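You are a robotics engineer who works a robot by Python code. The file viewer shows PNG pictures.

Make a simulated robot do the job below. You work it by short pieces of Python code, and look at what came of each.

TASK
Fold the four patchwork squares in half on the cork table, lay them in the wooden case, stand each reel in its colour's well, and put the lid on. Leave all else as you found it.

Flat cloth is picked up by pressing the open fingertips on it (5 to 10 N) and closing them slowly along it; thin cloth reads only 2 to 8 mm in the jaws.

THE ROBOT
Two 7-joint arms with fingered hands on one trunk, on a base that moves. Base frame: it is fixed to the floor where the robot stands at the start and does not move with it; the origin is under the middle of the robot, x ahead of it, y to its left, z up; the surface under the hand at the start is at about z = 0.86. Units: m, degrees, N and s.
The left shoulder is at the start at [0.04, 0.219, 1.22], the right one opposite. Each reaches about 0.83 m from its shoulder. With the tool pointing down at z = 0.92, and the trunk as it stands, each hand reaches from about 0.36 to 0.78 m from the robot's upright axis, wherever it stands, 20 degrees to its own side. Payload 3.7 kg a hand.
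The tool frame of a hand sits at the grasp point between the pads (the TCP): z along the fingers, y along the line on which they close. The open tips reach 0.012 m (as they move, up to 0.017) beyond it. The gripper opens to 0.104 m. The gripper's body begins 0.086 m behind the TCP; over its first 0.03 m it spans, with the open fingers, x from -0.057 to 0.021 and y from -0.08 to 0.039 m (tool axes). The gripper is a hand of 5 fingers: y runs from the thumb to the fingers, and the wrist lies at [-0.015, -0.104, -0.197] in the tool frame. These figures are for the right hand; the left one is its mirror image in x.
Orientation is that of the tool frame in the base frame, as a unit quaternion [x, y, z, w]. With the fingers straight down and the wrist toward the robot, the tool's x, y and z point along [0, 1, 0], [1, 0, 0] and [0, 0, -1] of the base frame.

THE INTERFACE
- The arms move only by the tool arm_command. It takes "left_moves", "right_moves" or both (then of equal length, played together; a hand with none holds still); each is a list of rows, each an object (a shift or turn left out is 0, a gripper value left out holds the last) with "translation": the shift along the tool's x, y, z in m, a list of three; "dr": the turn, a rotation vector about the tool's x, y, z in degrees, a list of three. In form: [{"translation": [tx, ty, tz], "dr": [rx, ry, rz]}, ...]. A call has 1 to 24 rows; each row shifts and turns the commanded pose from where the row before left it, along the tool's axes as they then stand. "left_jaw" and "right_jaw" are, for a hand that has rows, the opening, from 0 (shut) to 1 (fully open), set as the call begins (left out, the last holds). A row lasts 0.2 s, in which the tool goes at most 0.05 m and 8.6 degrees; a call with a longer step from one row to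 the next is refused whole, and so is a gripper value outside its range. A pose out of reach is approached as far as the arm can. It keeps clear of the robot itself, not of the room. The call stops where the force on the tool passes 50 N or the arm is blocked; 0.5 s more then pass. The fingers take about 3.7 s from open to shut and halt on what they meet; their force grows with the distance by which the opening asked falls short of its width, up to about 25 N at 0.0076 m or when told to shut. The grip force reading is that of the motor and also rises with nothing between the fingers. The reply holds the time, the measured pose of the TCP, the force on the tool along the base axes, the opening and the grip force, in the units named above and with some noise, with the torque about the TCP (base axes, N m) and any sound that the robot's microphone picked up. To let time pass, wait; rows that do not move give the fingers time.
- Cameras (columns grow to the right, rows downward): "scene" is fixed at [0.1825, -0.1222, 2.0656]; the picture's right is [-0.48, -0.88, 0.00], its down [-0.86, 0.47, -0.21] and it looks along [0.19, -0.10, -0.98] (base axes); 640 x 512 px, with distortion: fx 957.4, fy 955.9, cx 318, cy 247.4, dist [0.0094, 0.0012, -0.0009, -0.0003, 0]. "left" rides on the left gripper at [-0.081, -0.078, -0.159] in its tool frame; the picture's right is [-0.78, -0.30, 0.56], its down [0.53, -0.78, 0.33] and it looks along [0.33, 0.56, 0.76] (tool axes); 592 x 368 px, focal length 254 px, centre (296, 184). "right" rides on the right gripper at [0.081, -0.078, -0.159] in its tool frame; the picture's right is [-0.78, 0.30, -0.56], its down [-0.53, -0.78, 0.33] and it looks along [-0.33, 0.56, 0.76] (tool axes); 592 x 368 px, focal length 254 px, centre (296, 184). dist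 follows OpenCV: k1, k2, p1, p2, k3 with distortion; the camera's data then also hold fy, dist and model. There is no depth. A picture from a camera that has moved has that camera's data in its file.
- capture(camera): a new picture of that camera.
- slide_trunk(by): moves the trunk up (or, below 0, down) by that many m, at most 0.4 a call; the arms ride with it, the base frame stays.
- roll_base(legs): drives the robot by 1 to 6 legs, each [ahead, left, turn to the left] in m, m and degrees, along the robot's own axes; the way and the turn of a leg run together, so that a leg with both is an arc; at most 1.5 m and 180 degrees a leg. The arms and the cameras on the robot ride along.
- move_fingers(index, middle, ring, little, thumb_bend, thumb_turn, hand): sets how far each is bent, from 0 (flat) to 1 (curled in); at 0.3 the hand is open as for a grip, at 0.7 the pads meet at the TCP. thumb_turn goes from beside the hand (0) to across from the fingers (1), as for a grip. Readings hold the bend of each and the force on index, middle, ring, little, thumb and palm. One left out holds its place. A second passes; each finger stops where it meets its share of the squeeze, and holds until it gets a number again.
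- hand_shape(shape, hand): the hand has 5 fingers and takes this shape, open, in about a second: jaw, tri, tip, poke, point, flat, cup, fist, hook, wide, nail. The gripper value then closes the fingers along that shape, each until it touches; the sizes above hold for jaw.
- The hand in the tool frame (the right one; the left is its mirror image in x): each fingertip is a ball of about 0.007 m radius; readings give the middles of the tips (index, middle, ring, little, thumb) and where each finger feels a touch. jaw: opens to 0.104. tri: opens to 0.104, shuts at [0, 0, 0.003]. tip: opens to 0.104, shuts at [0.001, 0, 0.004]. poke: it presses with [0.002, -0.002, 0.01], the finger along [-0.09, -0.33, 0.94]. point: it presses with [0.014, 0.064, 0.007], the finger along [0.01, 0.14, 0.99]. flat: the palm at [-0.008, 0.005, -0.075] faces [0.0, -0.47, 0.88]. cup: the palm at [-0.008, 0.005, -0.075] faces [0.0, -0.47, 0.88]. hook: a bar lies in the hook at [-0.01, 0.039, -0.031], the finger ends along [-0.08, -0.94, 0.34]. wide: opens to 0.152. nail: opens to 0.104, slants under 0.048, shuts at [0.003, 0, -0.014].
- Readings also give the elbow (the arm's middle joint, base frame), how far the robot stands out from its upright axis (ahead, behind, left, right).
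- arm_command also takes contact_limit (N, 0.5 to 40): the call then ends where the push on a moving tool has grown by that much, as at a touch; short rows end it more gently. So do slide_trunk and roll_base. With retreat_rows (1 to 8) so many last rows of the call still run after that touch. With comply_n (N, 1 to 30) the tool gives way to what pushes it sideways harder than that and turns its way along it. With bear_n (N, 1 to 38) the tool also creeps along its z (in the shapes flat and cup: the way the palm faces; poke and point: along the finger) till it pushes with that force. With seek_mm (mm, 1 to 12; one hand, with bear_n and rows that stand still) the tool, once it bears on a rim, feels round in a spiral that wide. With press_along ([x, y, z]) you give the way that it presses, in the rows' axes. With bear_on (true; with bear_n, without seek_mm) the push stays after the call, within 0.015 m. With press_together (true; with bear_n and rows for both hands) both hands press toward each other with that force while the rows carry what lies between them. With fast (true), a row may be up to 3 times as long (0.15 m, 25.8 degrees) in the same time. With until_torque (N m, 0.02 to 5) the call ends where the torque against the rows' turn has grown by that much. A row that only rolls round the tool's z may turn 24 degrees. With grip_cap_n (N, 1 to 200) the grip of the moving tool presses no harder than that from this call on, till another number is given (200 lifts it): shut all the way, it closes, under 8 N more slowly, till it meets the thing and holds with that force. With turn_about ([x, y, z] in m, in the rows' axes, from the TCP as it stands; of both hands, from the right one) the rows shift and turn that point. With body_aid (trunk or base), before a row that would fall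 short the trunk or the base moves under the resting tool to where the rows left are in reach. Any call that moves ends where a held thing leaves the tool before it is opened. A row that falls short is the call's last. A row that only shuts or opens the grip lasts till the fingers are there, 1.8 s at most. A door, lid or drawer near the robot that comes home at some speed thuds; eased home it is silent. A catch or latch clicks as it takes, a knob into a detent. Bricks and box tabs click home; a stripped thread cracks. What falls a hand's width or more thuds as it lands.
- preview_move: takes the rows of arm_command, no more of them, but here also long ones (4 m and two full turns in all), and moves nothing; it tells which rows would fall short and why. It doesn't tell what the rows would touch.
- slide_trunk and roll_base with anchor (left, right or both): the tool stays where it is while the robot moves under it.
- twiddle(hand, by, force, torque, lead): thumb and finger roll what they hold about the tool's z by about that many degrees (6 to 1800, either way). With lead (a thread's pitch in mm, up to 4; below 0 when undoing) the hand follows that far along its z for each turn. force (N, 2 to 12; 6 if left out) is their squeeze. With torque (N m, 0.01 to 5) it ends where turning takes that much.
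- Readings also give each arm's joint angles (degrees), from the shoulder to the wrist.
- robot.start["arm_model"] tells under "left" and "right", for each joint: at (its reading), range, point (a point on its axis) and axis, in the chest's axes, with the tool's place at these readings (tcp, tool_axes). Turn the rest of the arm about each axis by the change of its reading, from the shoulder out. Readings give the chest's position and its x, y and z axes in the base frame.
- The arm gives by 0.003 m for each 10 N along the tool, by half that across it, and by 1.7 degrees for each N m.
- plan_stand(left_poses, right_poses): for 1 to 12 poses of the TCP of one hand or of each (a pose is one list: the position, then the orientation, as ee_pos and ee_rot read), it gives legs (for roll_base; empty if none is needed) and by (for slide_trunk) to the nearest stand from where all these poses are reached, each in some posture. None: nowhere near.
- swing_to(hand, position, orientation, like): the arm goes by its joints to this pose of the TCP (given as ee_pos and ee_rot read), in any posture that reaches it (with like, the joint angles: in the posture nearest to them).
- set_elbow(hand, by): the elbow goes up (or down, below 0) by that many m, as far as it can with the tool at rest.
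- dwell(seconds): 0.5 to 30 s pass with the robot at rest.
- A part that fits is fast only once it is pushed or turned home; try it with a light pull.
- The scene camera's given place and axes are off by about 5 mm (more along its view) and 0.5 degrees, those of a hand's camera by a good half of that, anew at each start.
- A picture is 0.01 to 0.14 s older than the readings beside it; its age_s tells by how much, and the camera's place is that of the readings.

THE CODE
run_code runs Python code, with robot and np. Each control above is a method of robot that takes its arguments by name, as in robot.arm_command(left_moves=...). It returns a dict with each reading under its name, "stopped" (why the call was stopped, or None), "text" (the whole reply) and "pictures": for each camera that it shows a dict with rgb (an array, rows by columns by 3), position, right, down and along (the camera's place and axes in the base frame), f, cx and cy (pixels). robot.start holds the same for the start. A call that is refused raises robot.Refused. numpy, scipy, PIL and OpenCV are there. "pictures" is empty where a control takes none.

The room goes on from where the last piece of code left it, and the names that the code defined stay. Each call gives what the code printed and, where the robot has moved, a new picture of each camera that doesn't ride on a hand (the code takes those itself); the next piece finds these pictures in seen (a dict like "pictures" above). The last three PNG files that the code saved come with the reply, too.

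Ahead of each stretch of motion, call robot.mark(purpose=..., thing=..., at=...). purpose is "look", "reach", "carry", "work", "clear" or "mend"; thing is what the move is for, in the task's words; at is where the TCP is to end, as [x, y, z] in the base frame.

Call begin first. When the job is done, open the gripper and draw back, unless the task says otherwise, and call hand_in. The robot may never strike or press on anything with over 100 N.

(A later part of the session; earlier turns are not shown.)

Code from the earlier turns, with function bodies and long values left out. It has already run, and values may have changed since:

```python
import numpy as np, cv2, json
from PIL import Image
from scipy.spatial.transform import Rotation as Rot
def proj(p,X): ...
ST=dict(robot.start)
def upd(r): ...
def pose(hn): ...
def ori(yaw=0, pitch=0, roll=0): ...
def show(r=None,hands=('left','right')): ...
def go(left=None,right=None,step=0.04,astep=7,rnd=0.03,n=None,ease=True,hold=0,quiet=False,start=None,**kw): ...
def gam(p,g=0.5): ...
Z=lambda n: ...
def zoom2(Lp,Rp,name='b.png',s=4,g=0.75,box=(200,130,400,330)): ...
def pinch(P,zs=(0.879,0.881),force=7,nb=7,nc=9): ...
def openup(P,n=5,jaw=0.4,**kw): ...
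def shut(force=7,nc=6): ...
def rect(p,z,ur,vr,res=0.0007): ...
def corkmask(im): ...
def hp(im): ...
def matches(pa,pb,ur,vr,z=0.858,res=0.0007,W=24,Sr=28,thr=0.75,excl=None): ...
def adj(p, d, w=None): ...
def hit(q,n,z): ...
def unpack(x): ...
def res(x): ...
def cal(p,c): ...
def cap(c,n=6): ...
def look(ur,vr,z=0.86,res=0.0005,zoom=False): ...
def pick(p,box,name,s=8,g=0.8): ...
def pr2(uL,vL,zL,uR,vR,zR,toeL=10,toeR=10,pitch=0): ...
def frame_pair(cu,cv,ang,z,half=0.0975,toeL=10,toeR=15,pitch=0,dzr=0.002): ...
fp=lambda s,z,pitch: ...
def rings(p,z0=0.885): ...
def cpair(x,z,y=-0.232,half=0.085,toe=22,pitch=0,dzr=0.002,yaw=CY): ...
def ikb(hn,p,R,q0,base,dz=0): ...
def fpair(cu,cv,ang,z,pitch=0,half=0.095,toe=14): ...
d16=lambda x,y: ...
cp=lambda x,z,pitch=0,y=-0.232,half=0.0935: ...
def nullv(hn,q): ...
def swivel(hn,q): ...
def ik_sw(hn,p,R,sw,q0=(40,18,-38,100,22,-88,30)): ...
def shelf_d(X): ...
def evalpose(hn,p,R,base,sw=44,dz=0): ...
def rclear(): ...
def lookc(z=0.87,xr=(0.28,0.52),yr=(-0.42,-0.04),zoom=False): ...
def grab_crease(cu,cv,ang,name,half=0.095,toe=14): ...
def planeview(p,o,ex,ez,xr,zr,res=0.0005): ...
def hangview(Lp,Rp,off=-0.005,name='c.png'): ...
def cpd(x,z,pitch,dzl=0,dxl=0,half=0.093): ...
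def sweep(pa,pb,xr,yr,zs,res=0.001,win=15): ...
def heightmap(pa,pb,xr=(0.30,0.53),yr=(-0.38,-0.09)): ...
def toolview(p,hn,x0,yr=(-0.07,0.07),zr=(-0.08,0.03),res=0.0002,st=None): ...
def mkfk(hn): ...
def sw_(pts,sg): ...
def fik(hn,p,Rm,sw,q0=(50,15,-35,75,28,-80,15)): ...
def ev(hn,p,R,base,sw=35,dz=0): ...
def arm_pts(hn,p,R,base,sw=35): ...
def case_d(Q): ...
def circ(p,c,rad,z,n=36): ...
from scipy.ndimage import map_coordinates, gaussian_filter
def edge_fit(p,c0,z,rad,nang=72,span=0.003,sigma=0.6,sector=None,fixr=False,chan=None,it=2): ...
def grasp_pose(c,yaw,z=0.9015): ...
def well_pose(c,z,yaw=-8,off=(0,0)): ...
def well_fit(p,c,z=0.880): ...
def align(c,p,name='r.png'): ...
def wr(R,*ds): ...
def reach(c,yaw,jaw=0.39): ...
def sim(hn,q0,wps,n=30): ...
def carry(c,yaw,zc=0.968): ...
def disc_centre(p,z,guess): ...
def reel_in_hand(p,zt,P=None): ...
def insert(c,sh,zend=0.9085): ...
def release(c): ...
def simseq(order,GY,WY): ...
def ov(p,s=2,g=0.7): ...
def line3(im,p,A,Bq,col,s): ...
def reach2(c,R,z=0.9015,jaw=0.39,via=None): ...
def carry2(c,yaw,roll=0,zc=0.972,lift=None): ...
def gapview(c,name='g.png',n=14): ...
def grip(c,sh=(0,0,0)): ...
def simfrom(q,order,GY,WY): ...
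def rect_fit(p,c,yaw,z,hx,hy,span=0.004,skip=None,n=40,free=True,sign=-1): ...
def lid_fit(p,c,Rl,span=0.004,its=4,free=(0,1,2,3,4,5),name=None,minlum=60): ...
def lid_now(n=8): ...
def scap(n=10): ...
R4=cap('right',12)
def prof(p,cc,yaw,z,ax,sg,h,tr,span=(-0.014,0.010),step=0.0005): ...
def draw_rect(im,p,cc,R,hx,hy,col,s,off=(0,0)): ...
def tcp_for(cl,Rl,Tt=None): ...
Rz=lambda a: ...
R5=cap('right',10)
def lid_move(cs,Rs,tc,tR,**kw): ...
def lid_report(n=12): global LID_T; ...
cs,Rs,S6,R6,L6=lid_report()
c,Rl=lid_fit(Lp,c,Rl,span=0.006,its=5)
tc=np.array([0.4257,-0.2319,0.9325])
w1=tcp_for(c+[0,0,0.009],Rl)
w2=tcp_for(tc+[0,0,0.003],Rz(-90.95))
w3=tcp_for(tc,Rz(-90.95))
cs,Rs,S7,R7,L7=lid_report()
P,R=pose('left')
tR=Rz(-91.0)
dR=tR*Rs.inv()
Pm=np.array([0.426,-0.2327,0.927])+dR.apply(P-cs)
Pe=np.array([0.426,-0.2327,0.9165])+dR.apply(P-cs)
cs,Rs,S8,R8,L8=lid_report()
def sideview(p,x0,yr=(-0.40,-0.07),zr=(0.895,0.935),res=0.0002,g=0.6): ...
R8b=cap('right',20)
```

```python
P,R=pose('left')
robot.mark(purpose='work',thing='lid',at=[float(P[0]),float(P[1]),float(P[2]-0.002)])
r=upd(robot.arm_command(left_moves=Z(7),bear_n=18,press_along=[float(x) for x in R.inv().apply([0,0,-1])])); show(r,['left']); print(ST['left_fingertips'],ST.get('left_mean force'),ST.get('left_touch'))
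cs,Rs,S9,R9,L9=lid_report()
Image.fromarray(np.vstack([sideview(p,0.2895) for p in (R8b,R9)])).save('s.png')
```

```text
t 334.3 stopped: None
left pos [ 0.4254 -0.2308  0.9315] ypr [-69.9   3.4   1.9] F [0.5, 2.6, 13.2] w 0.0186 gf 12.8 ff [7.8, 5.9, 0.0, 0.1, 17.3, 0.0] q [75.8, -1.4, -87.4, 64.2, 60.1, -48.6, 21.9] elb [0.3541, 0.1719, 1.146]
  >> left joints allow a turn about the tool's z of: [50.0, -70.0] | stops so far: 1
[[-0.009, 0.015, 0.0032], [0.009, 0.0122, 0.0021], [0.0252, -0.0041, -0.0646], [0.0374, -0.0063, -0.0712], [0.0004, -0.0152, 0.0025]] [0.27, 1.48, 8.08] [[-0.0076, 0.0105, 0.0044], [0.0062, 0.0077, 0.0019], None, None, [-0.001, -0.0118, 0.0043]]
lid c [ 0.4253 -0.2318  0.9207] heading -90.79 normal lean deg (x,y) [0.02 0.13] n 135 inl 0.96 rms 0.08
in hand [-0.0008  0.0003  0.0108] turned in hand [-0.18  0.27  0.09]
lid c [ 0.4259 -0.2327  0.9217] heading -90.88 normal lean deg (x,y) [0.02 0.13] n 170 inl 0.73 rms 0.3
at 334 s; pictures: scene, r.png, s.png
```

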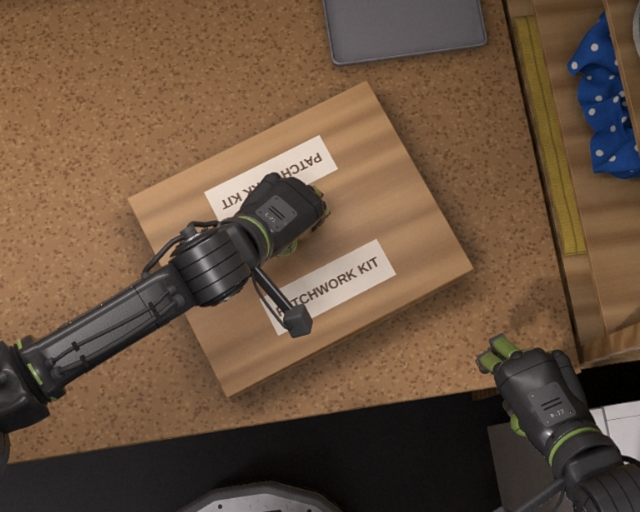

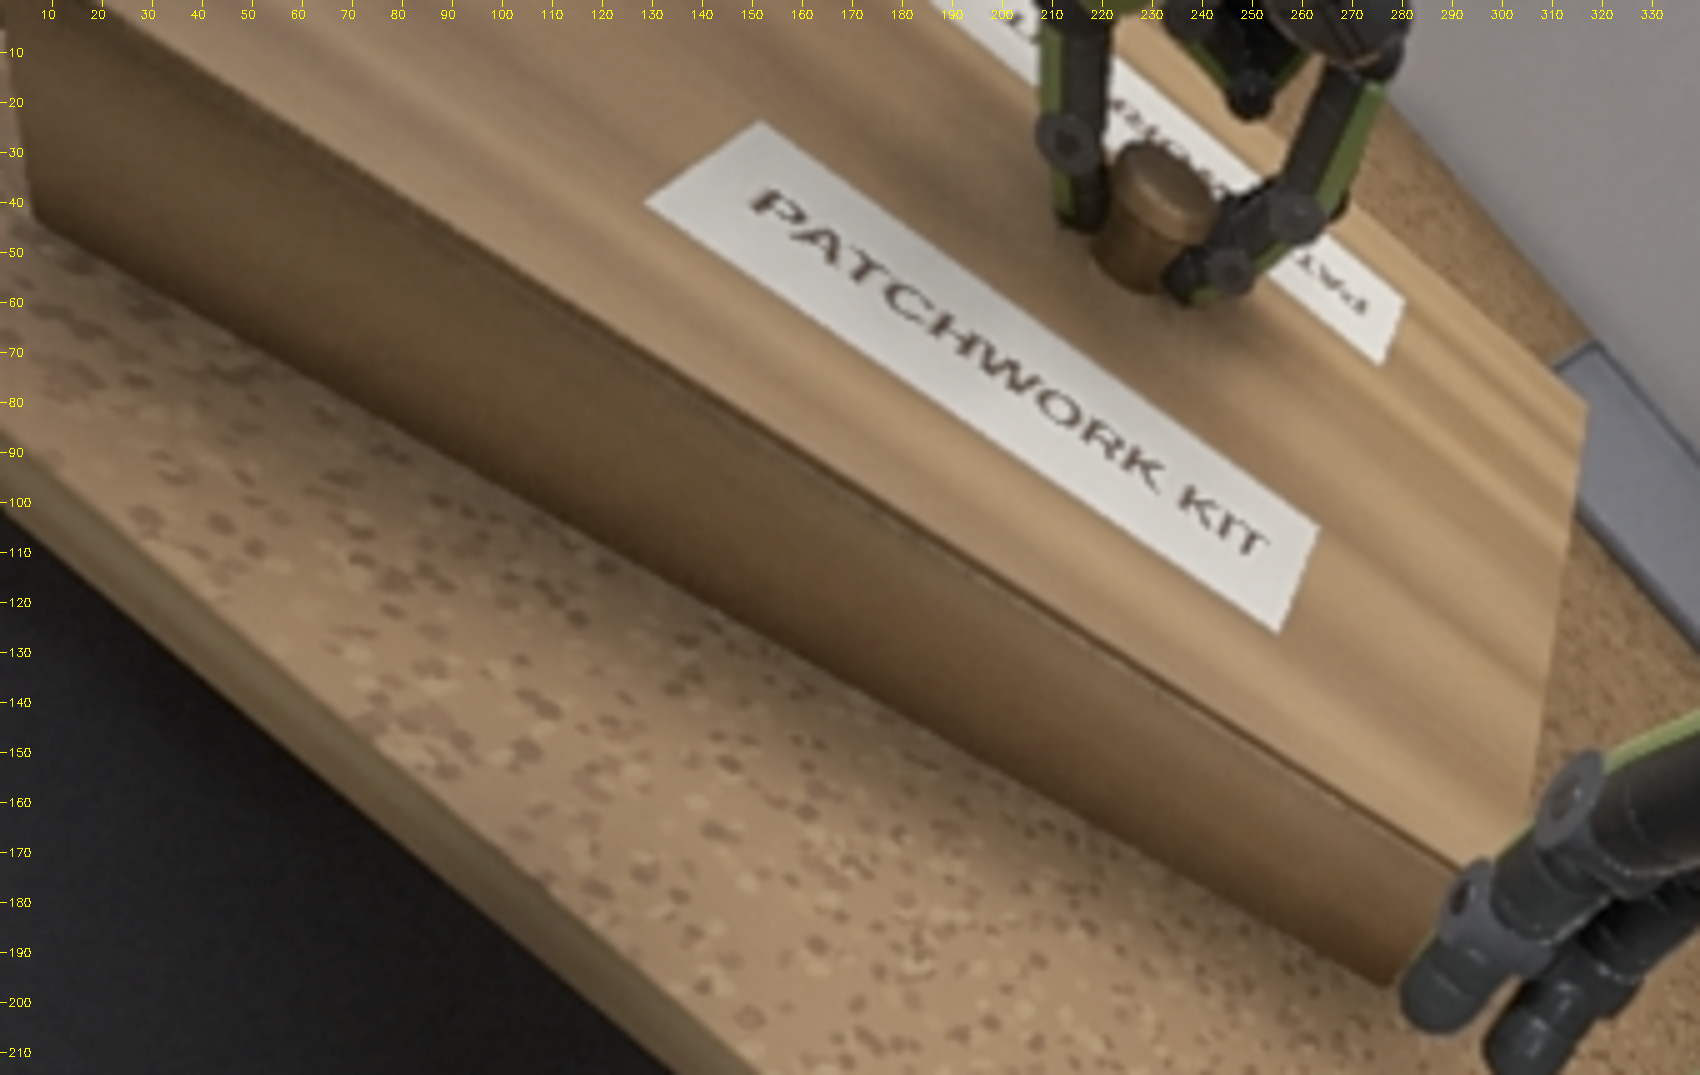

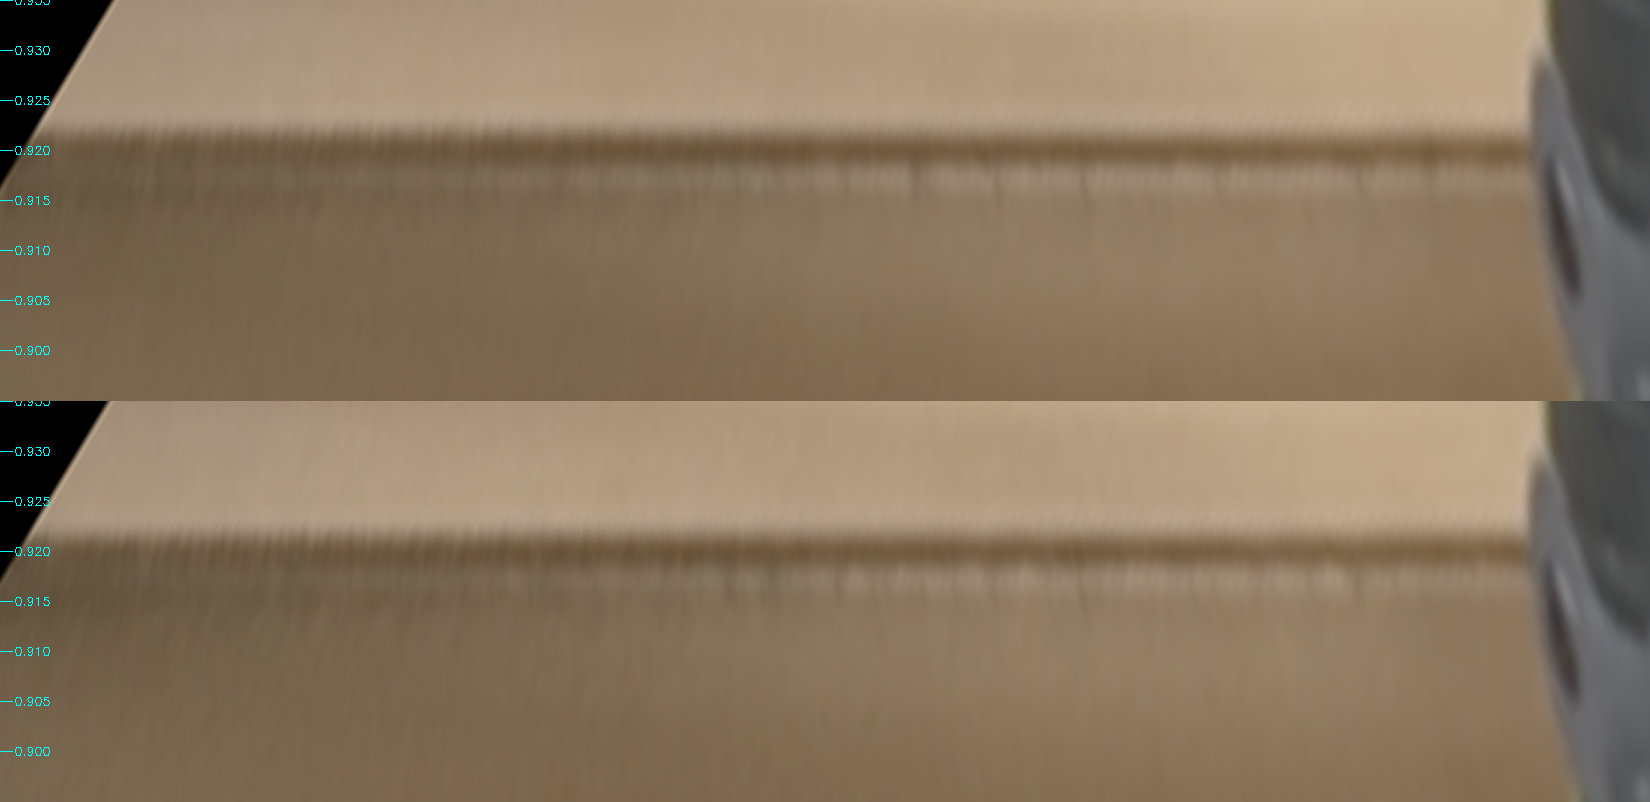

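```python
a=pick(R7,(45,0,135,60),None,16,0.45); b=pick(R6,(20,15,110,75),None,16,0.45)
Image.fromarray(a).save('a.png'); Image.fromarray(b).save('b.png')
def edgeprof(p,cl,Rl,tr,ch=0,side=-1):
    img=np.asarray(p['rgb']).astype(float); s=np.arange(0.004,-0.016,-0.001); out=[]
    for t in np.linspace(tr[0],tr[1],80):
        X=cl+Rl.apply(np.c_[np.full(len(s),t),np.full(len(s),side*0.137),s]); uv=proj(p,X); out.append(map_coordinates(img[...,ch],[uv[:,1],uv[:,0]],order=3))
    return np.mean(out,0)
print('dz mm',' '.join(f'{x*1000:4.0f}' for x in np.arange(0.004,-0.016,-0.001)))
for nm,p,c0,R0 in (('R5',R5,[0.4244,-0.228,0.9413],Rz(-93)),('R7',R7,[0.425,-0.229,0.936],Rot.from_rotvec(np.radians([2,2.8,0]))*Rz(-90.7)),('R6',R6,[0.4027,-0.2238,0.9297],Rz(-86.9)),('R8',R8b,[0.4265,-0.228,0.9235],Rz(-90.7)),('R9',R9,[0.4265,-0.228,0.9235],Rz(-90.7))):
    cl,Rl_=lid_fit(p,c0,R0,span=0.006,its=5)
    for tr in ((-0.10,-0.05),(-0.02,0.04)): print(nm,'  ',' '.join(f'{x:4.0f}' for x in edgeprof(p,cl,Rl_,tr)))
for tr in ((-0.10,-0.05),(-0.02,0.04)): print('open ',' '.join(f'{x:4.0f}' for x in edgeprof(R4,cl,Rl_,tr)))
for tr in ((-0.10,-0.05),(-0.02,0.04)): print('R7rim',' '.join(f'{x:4.0f}' for x in edgeprof(R7,cl,Rl_,tr)))
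```

```text
dz mm    4    3    2    1    0   -1   -2   -3   -4   -5   -6   -7   -8   -9  -10  -11  -12  -13  -14  -15
lid c [ 0.4245 -0.227   0.9409] heading -92.94 normal lean deg (x,y) [ 0.31 -0.06] n 155 inl 1.0 rms 0.13
R5     133  133  134  136  122   92   71   69   63   36   11    6    7    6    5    5    6    7    8    8
R5     137  138  139  139  127   98   74   70   64   42   19   11   12   11   11   10   10   10   10   17
lid c [ 0.4246 -0.2281  0.9364] heading -90.59 normal lean deg (x,y) [ 2.46 -2.47] n 147 inl 0.99 rms 0.12
R7     132  132  133  135  124   93   71   69   64   37   12    8    8    8    8    8    7    7    8    8
R7     138  140  141  142  132  103   78   73   68   47   24   15   15   14   14   13   12   12   12   16
lid c [ 0.4027 -0.2238  0.9297] heading -86.91 normal lean deg (x,y) [-0.3 -0.4] n 167 inl 0.95 rms 0.12
R6     142  142  144  143  127   98   75   70   64   47   38   38   39   39   40   40   40   40   40   41
R6     146  147  148  146  133  106   83   75   68   55   46   45   46   46   46   46   47   47   48   48
lid c [ 0.4261 -0.228   0.9239] heading -90.53 normal lean deg (x,y) [-0.32 -0.4 ] n 163 inl 0.99 rms 0.15
R8     138  138  140  140  124   92   67   61   65   72   72   69   70   72   73   74   74   74   74   74
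R8     140  141  143  141  128  100   73   65   76   92   94   89   87   88   90   91   91   91   91   90
lid c [ 0.426  -0.2278  0.9239] heading -90.42 normal lean deg (x,y) [-0.31 -0.44] n 160 inl 0.99 rms 0.13
R9     139  139  141  141  126   94   67   60   63   68   69   66   67   70   71   73   74   74   74   74
R9     142  143  144  143  129  101   74   65   76   90   93   88   87   89   90   91   92   92   92   91
open    56   52   69  104  127  128  123  116  105   93   84   80   79   79   78   77   75   74   72   72
open   133  122  114  126  146  154  149  140  129  116  104   96   94   94   94   94   93   91   90   88
R7rim    8    7   14   38   64   78   83   85   83   80   76   74   75   76   77   77   76   75   74   74
R7rim   13   11   15   32   59   81   92   97  100   99   93   89   88   89   91   93   93   92   91   90
at 334 s; pictures: a.png, b.png
```

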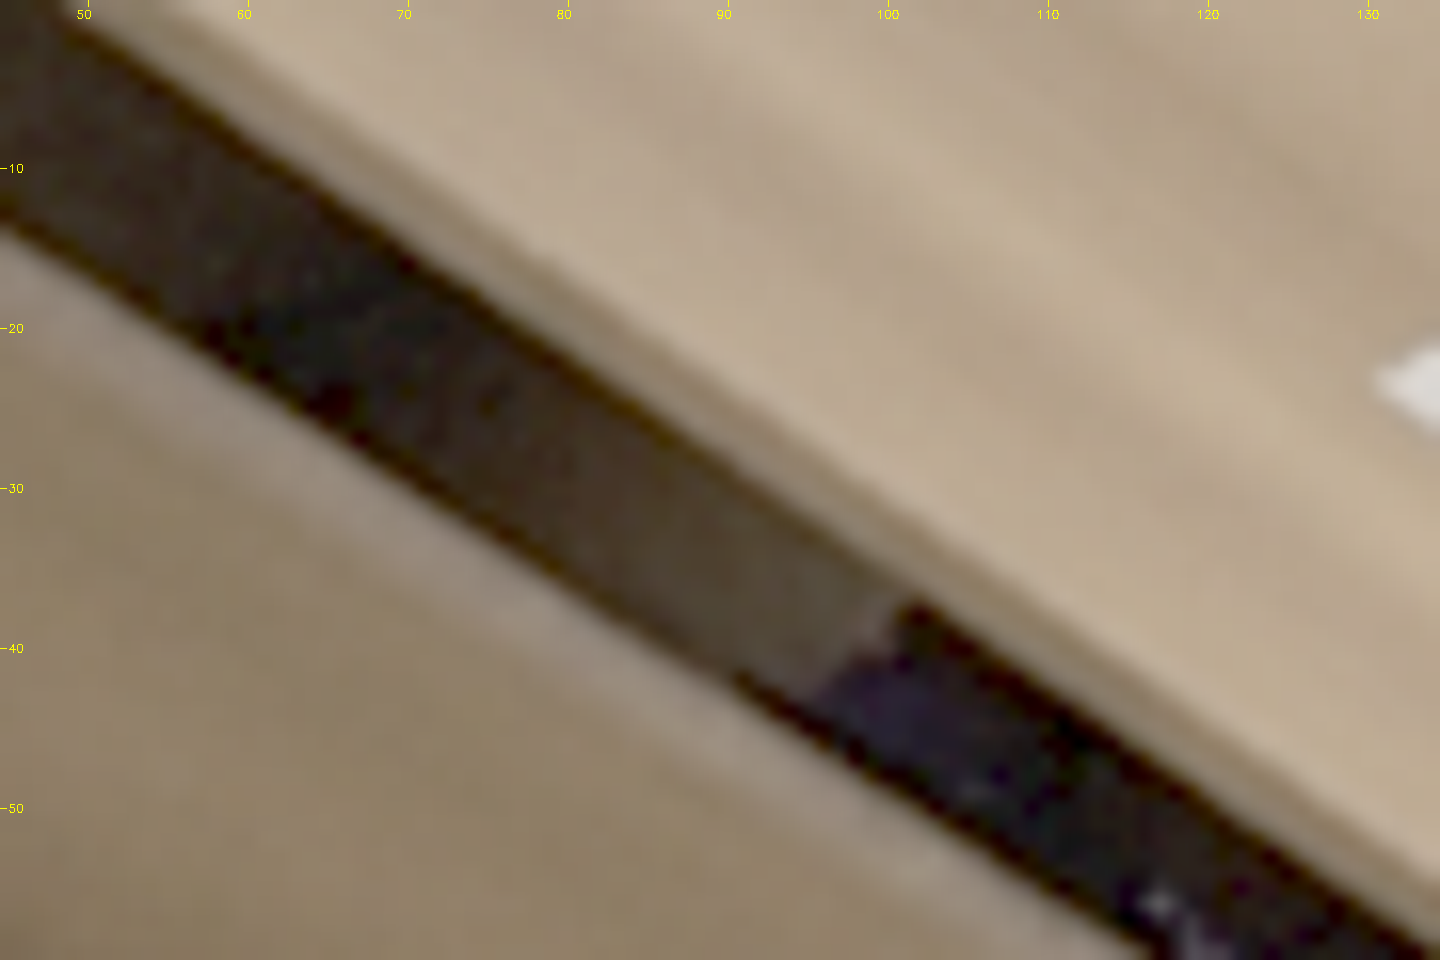

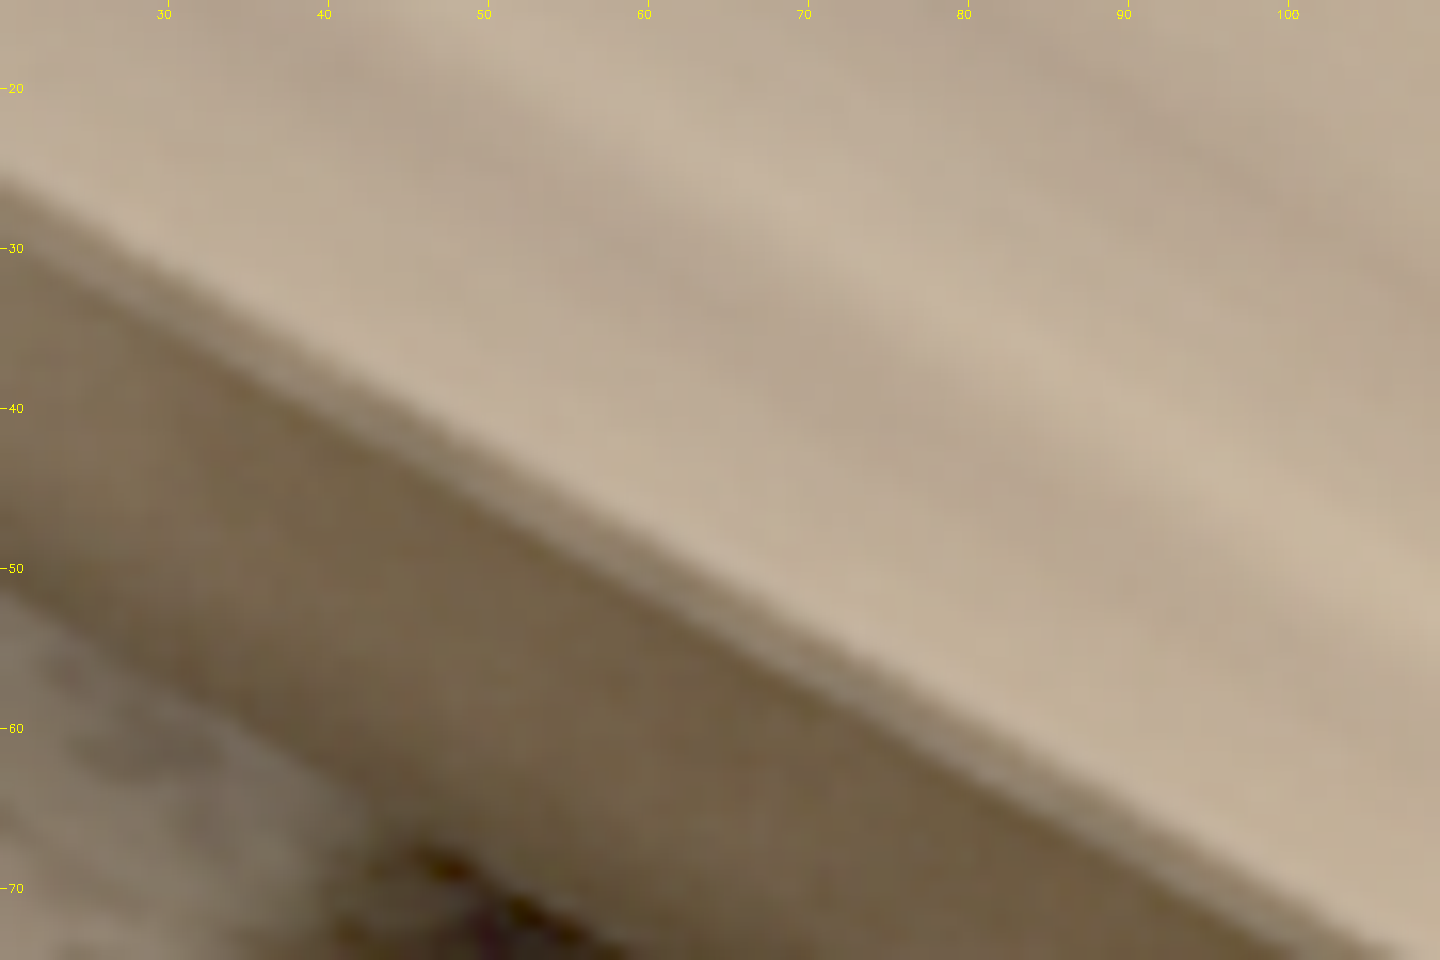

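```python
P,R=pose('left')
r=upd(robot.arm_command(left_moves=Z(6),bear_n=36,press_along=[float(x) for x in R.inv().apply([0,0,-1])])); show(r,['left']); print(ST['left_fingertips'],ST.get('left_mean force'),ST.get('left_touch'))
cs,Rs,S10,R10,L10=lid_report()
cl2,Rl2=lid_fit(R10,cl,Rl_,span=0.004,its=4)
for tr in ((-0.10,-0.05),(-0.02,0.04)): print('now ',' '.join(f'{x:4.0f}' for x in edgeprof(R10,cl,Rl_,tr)))
```

```text
t 335.7 stopped: None
left pos [ 0.4245 -0.2299  0.9309] ypr [-69.9   3.5   1.9] F [-0.2, 5.9, 31.7] w 0.0189 gf 13.1 ff [8.0, 7.3, 0.0, 0.1, 34.6, 0.0] q [75.4, -1.8, -87.2, 63.4, 60.1, -48.3, 21.4] elb [0.352, 0.1708, 1.145]
  >> left joints allow a turn about the tool's z of: [50.0, -70.0] | stops so far: 1
[[-0.0089, 0.0163, 0.0046], [0.0096, 0.0129, 0.003], [0.0252, -0.0041, -0.0646], [0.0374, -0.0063, -0.0712], [0.0012, -0.0148, 0.0018]] [0.02, 5.51, 26.56] [[-0.0059, 0.0116, 0.0049], [0.0068, 0.0101, 0.003], None, None, [-0.002, -0.0138, 0.0085]]
lid c [ 0.4253 -0.232   0.9206] heading -90.77 normal lean deg (x,y) [0.03 0.07] n 134 inl 0.98 rms 0.08
in hand [-0.0003  0.0016  0.0104] turned in hand [-0.14  0.15  0.02]
lid c [ 0.4259 -0.2329  0.9216] heading -90.82 normal lean deg (x,y) [0.03 0.07] n 171 inl 0.72 rms 0.29
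lid c [ 0.4262 -0.2279  0.924 ] heading -90.42 normal lean deg (x,y) [-0.33 -0.46] n 162 inl 1.0 rms 0.13
now   138  138  141  139  118   86   64   60   64   69   68   66   68   70   71   72   73   73   73   73
now   141  142  143  140  123   93   69   66   79   92   92   88   87   88   90   91   91   91   91   90
at 336 s; pictures: scene, s.png, r.png
```

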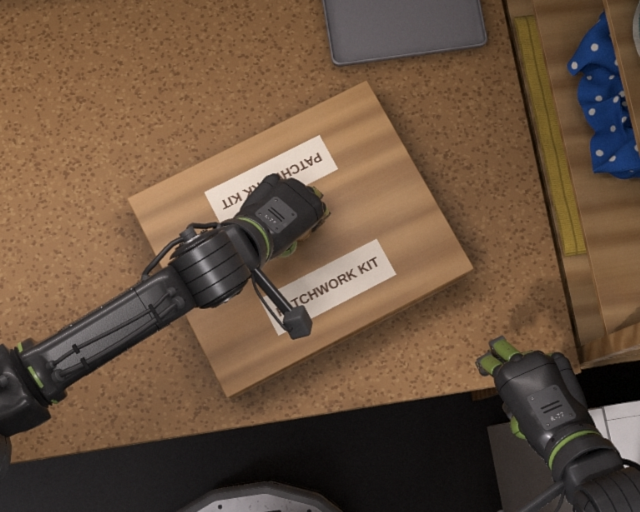

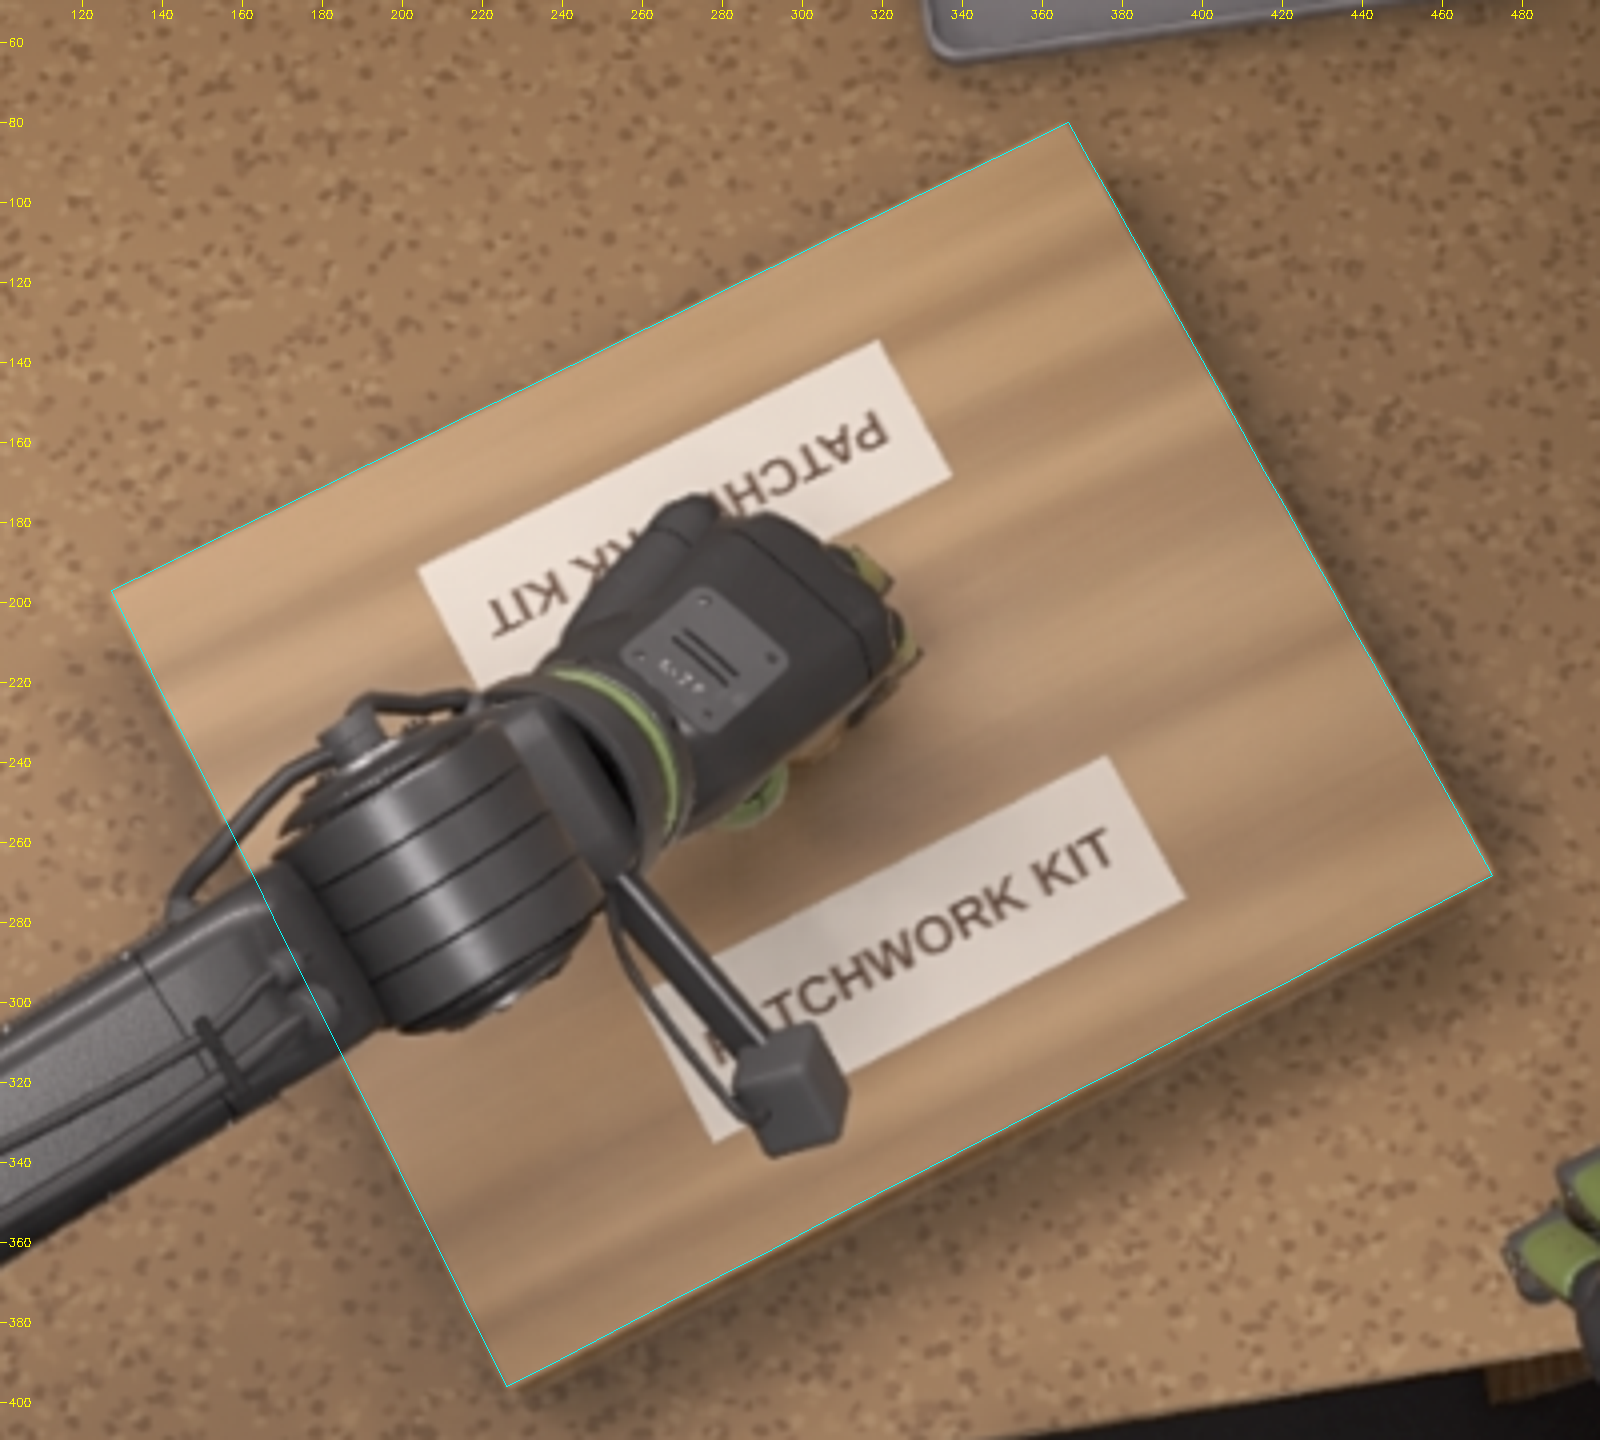

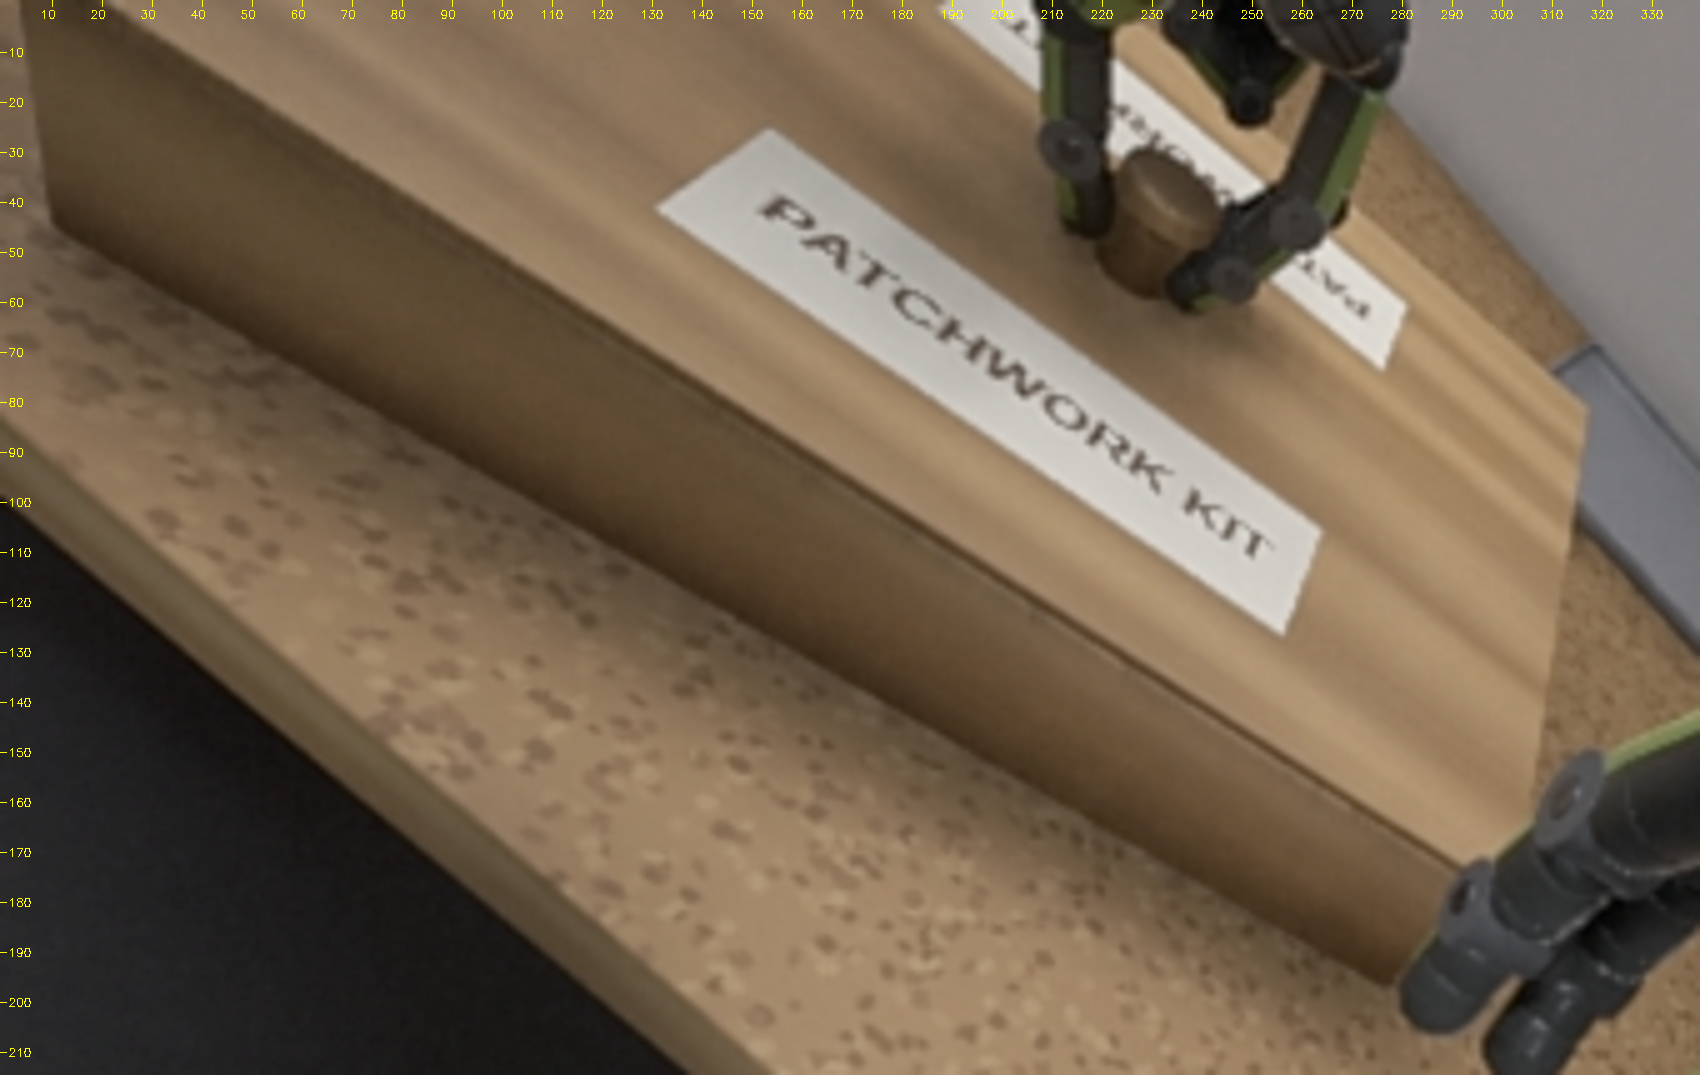

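```python
P,R=pose('left')
Pend=np.array([0.30,0.045,1.02]); Rend=ori(-30,0)
o=sim('left',ST['left_joint angles'],[(P+[0,0,0.07],R),(Pend,Rend)],5); print(np.round(o[-1,3:],2))
robot.mark(purpose='clear',thing='lid',at=[float(x) for x in Pend])
rows=wr(R,[0,0,0.007],[0,0,0.004],[0,0,0.001],[0,0,0.001],[0,0,0.002],[0,0,0.008],[0,0,0.016],[0,0,0.018])
r=upd(robot.arm_command(left_moves=rows,left_jaw=0.55)); show(r,['left'])
if not r['stopped'] and abs(ST['left_contact_force'][2])<3:
    P,R=pose('left')
    r=go(left=[(P+[-0.02,0.04,0.035],R),(Pend,Rend)],step=0.04,left_jaw=1.0)
S11=scap(12); cs,Rs=lid_fit(S11,cs,Rs,free=(0,1,5))
R11=cap('right',10); Image.fromarray(ov(R11,2,0.8)).save('r.png')
L11=cap('left',10); Image.fromarray(ov(L11,2,0.8)).save('l.png')
Image.fromarray(ov(S11,2,0.9)).save('s.png')
```

```text
[  1.19  83.56  31.04 -85.76 140.26  50.38 -99.38  94.38]
t 337.8 stopped: None
left pos [ 0.4244 -0.2306  0.9662] ypr [-69.8   2.9   1.8] F [0.0, 0.3, -0.8] w 0.0575 gf 0.0 ff [0.0, 0.1, 0.0, 0.0, 0.1, 0.0] q [78.6, -0.8, -84.7, 66.8, 61.6, -53.0, 22.1] elb [0.358, 0.174, 1.162]
  >> left joints allow a turn about the tool's z of: [50.0, -70.0] | stops so far: 1
t 340.1 stopped: None
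left pos [0.3004 0.0456 1.0193] ypr [-29.8   0.1  -0.1] F [-0.2, 0.2, -0.7] w 0.0991 gf 0.1 ff [0.0, 0.0, 0.0, 0.1, 0.0, 0.1] q [80.1, 31.4, -82.3, 141.8, 49.1, -102.5, 93.0] elb [0.3871, 0.3479, 1.177]
  >> left joints allow a turn about the tool's z of: [260.0, -70.0] | stops so far: 1
lid c [ 0.4259 -0.2324  0.9216] heading -90.82 normal lean deg (x,y) [0.03 0.07] n 216 inl 0.75 rms 0.24
at 340 s; pictures: scene, r.png, l.png, s.png
```

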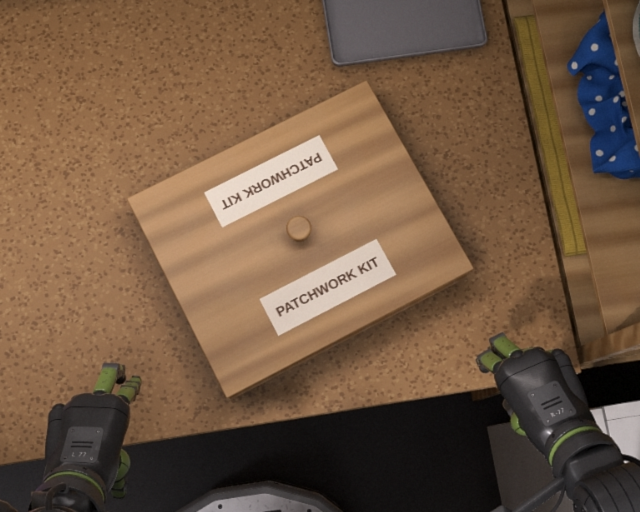

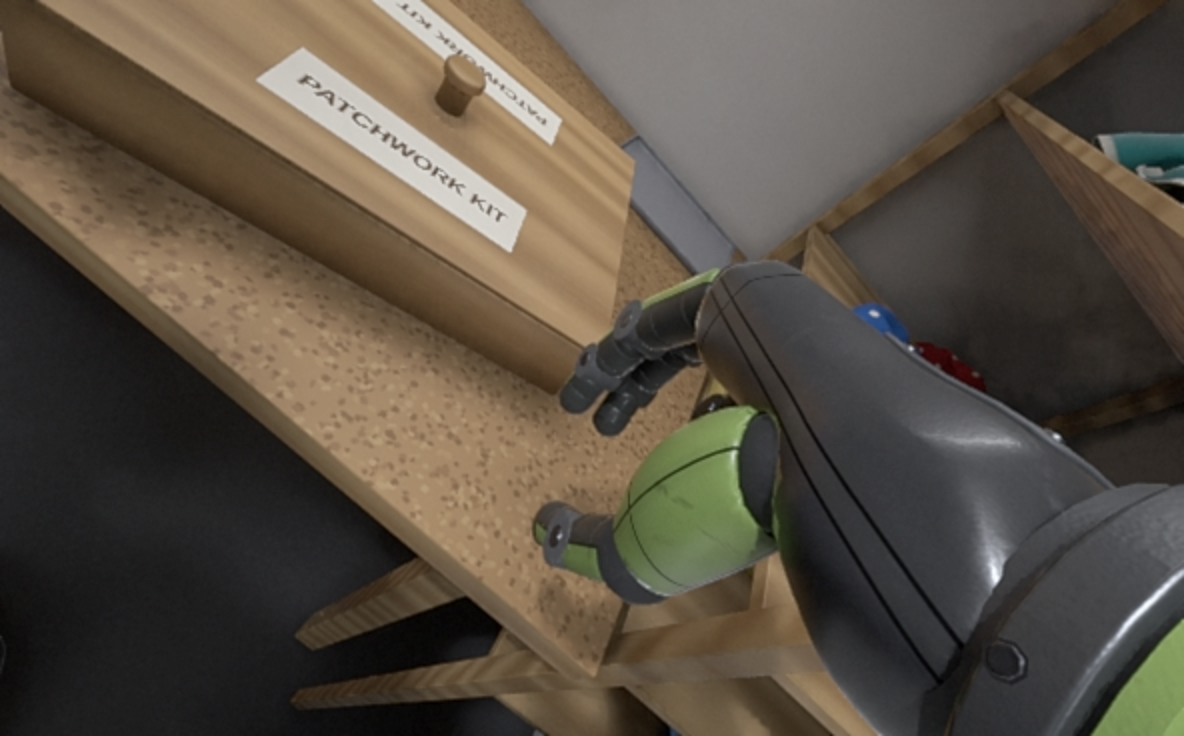

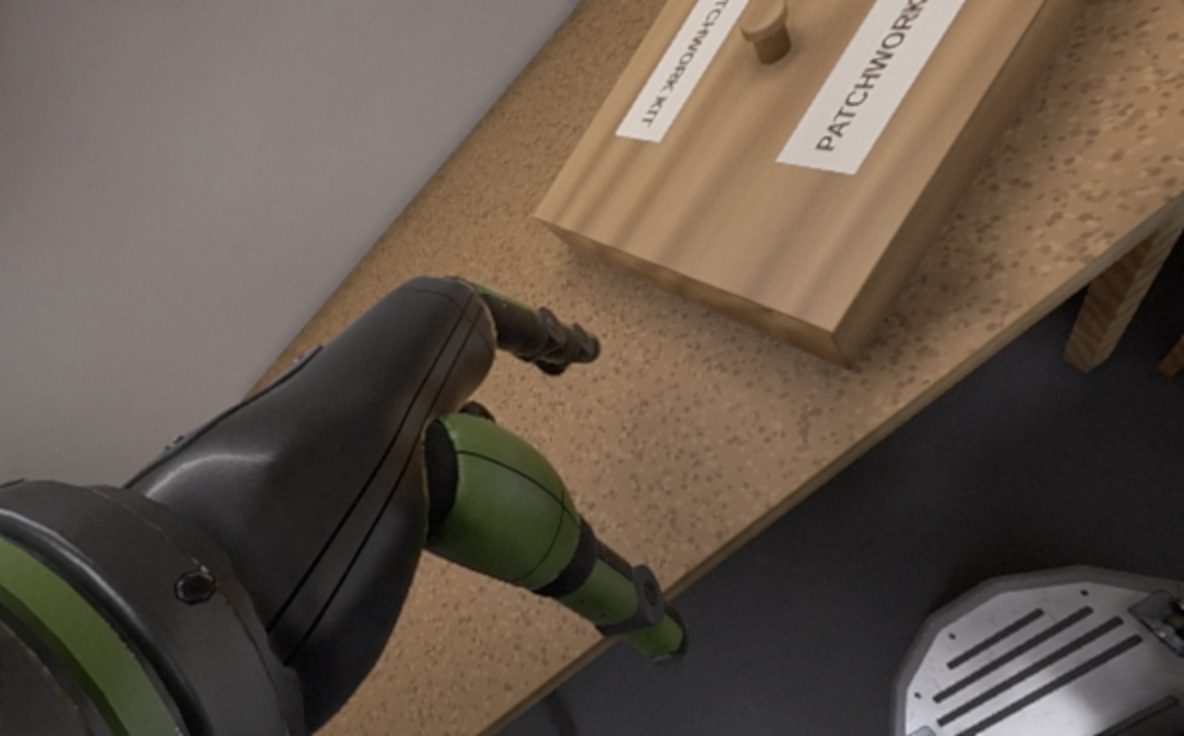

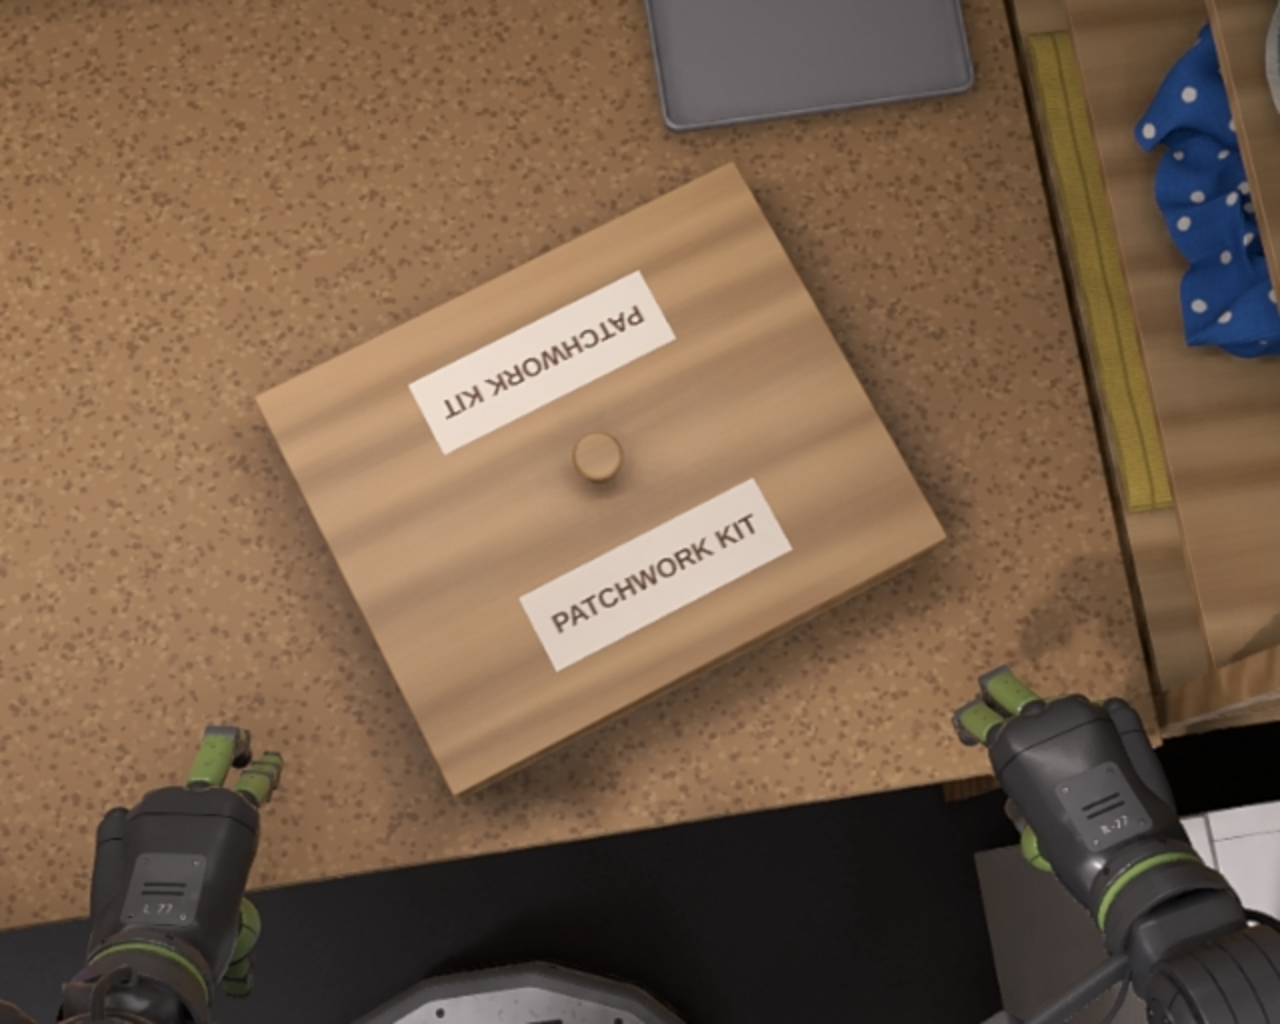

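```python
a=np.asarray(robot.start['pictures']['scene']['rgb']).astype(np.uint8); b=np.asarray(S11['rgb']).astype(np.uint8)
d_=np.clip(np.abs(a.astype(int)-b.astype(int))*3,0,255).astype(np.uint8)
Image.fromarray(np.hstack([a,b,d_])).save('cmp.png')
show(); print(ST.get('stops so far'))
```

```text
left pos [0.3004 0.0456 1.0193] ypr [-29.8   0.1  -0.1] F [-0.2, 0.2, -0.7] w 0.0991 gf 0.1 ff [0.0, 0.0, 0.0, 0.1, 0.0, 0.1] q [80.1, 31.4, -82.3, 141.8, 49.1, -102.5, 93.0] elb [0.3871, 0.3479, 1.177]
right pos [ 0.1543 -0.3388  0.9997] ypr [-5.2 10.1 -0.2] F [-0.3, 0.0, -0.2] w 0.0313 gf 0.0 ff [0.1, 0.0, 0.0, 0.0, 0.1, 0.0] q [-13.8, 35.2, 41.0, 138.6, 62.4, -89.1, -6.1] elb [-0.186, -0.2719, 0.9742]
1
at 340 s; pictures: cmp.png
```

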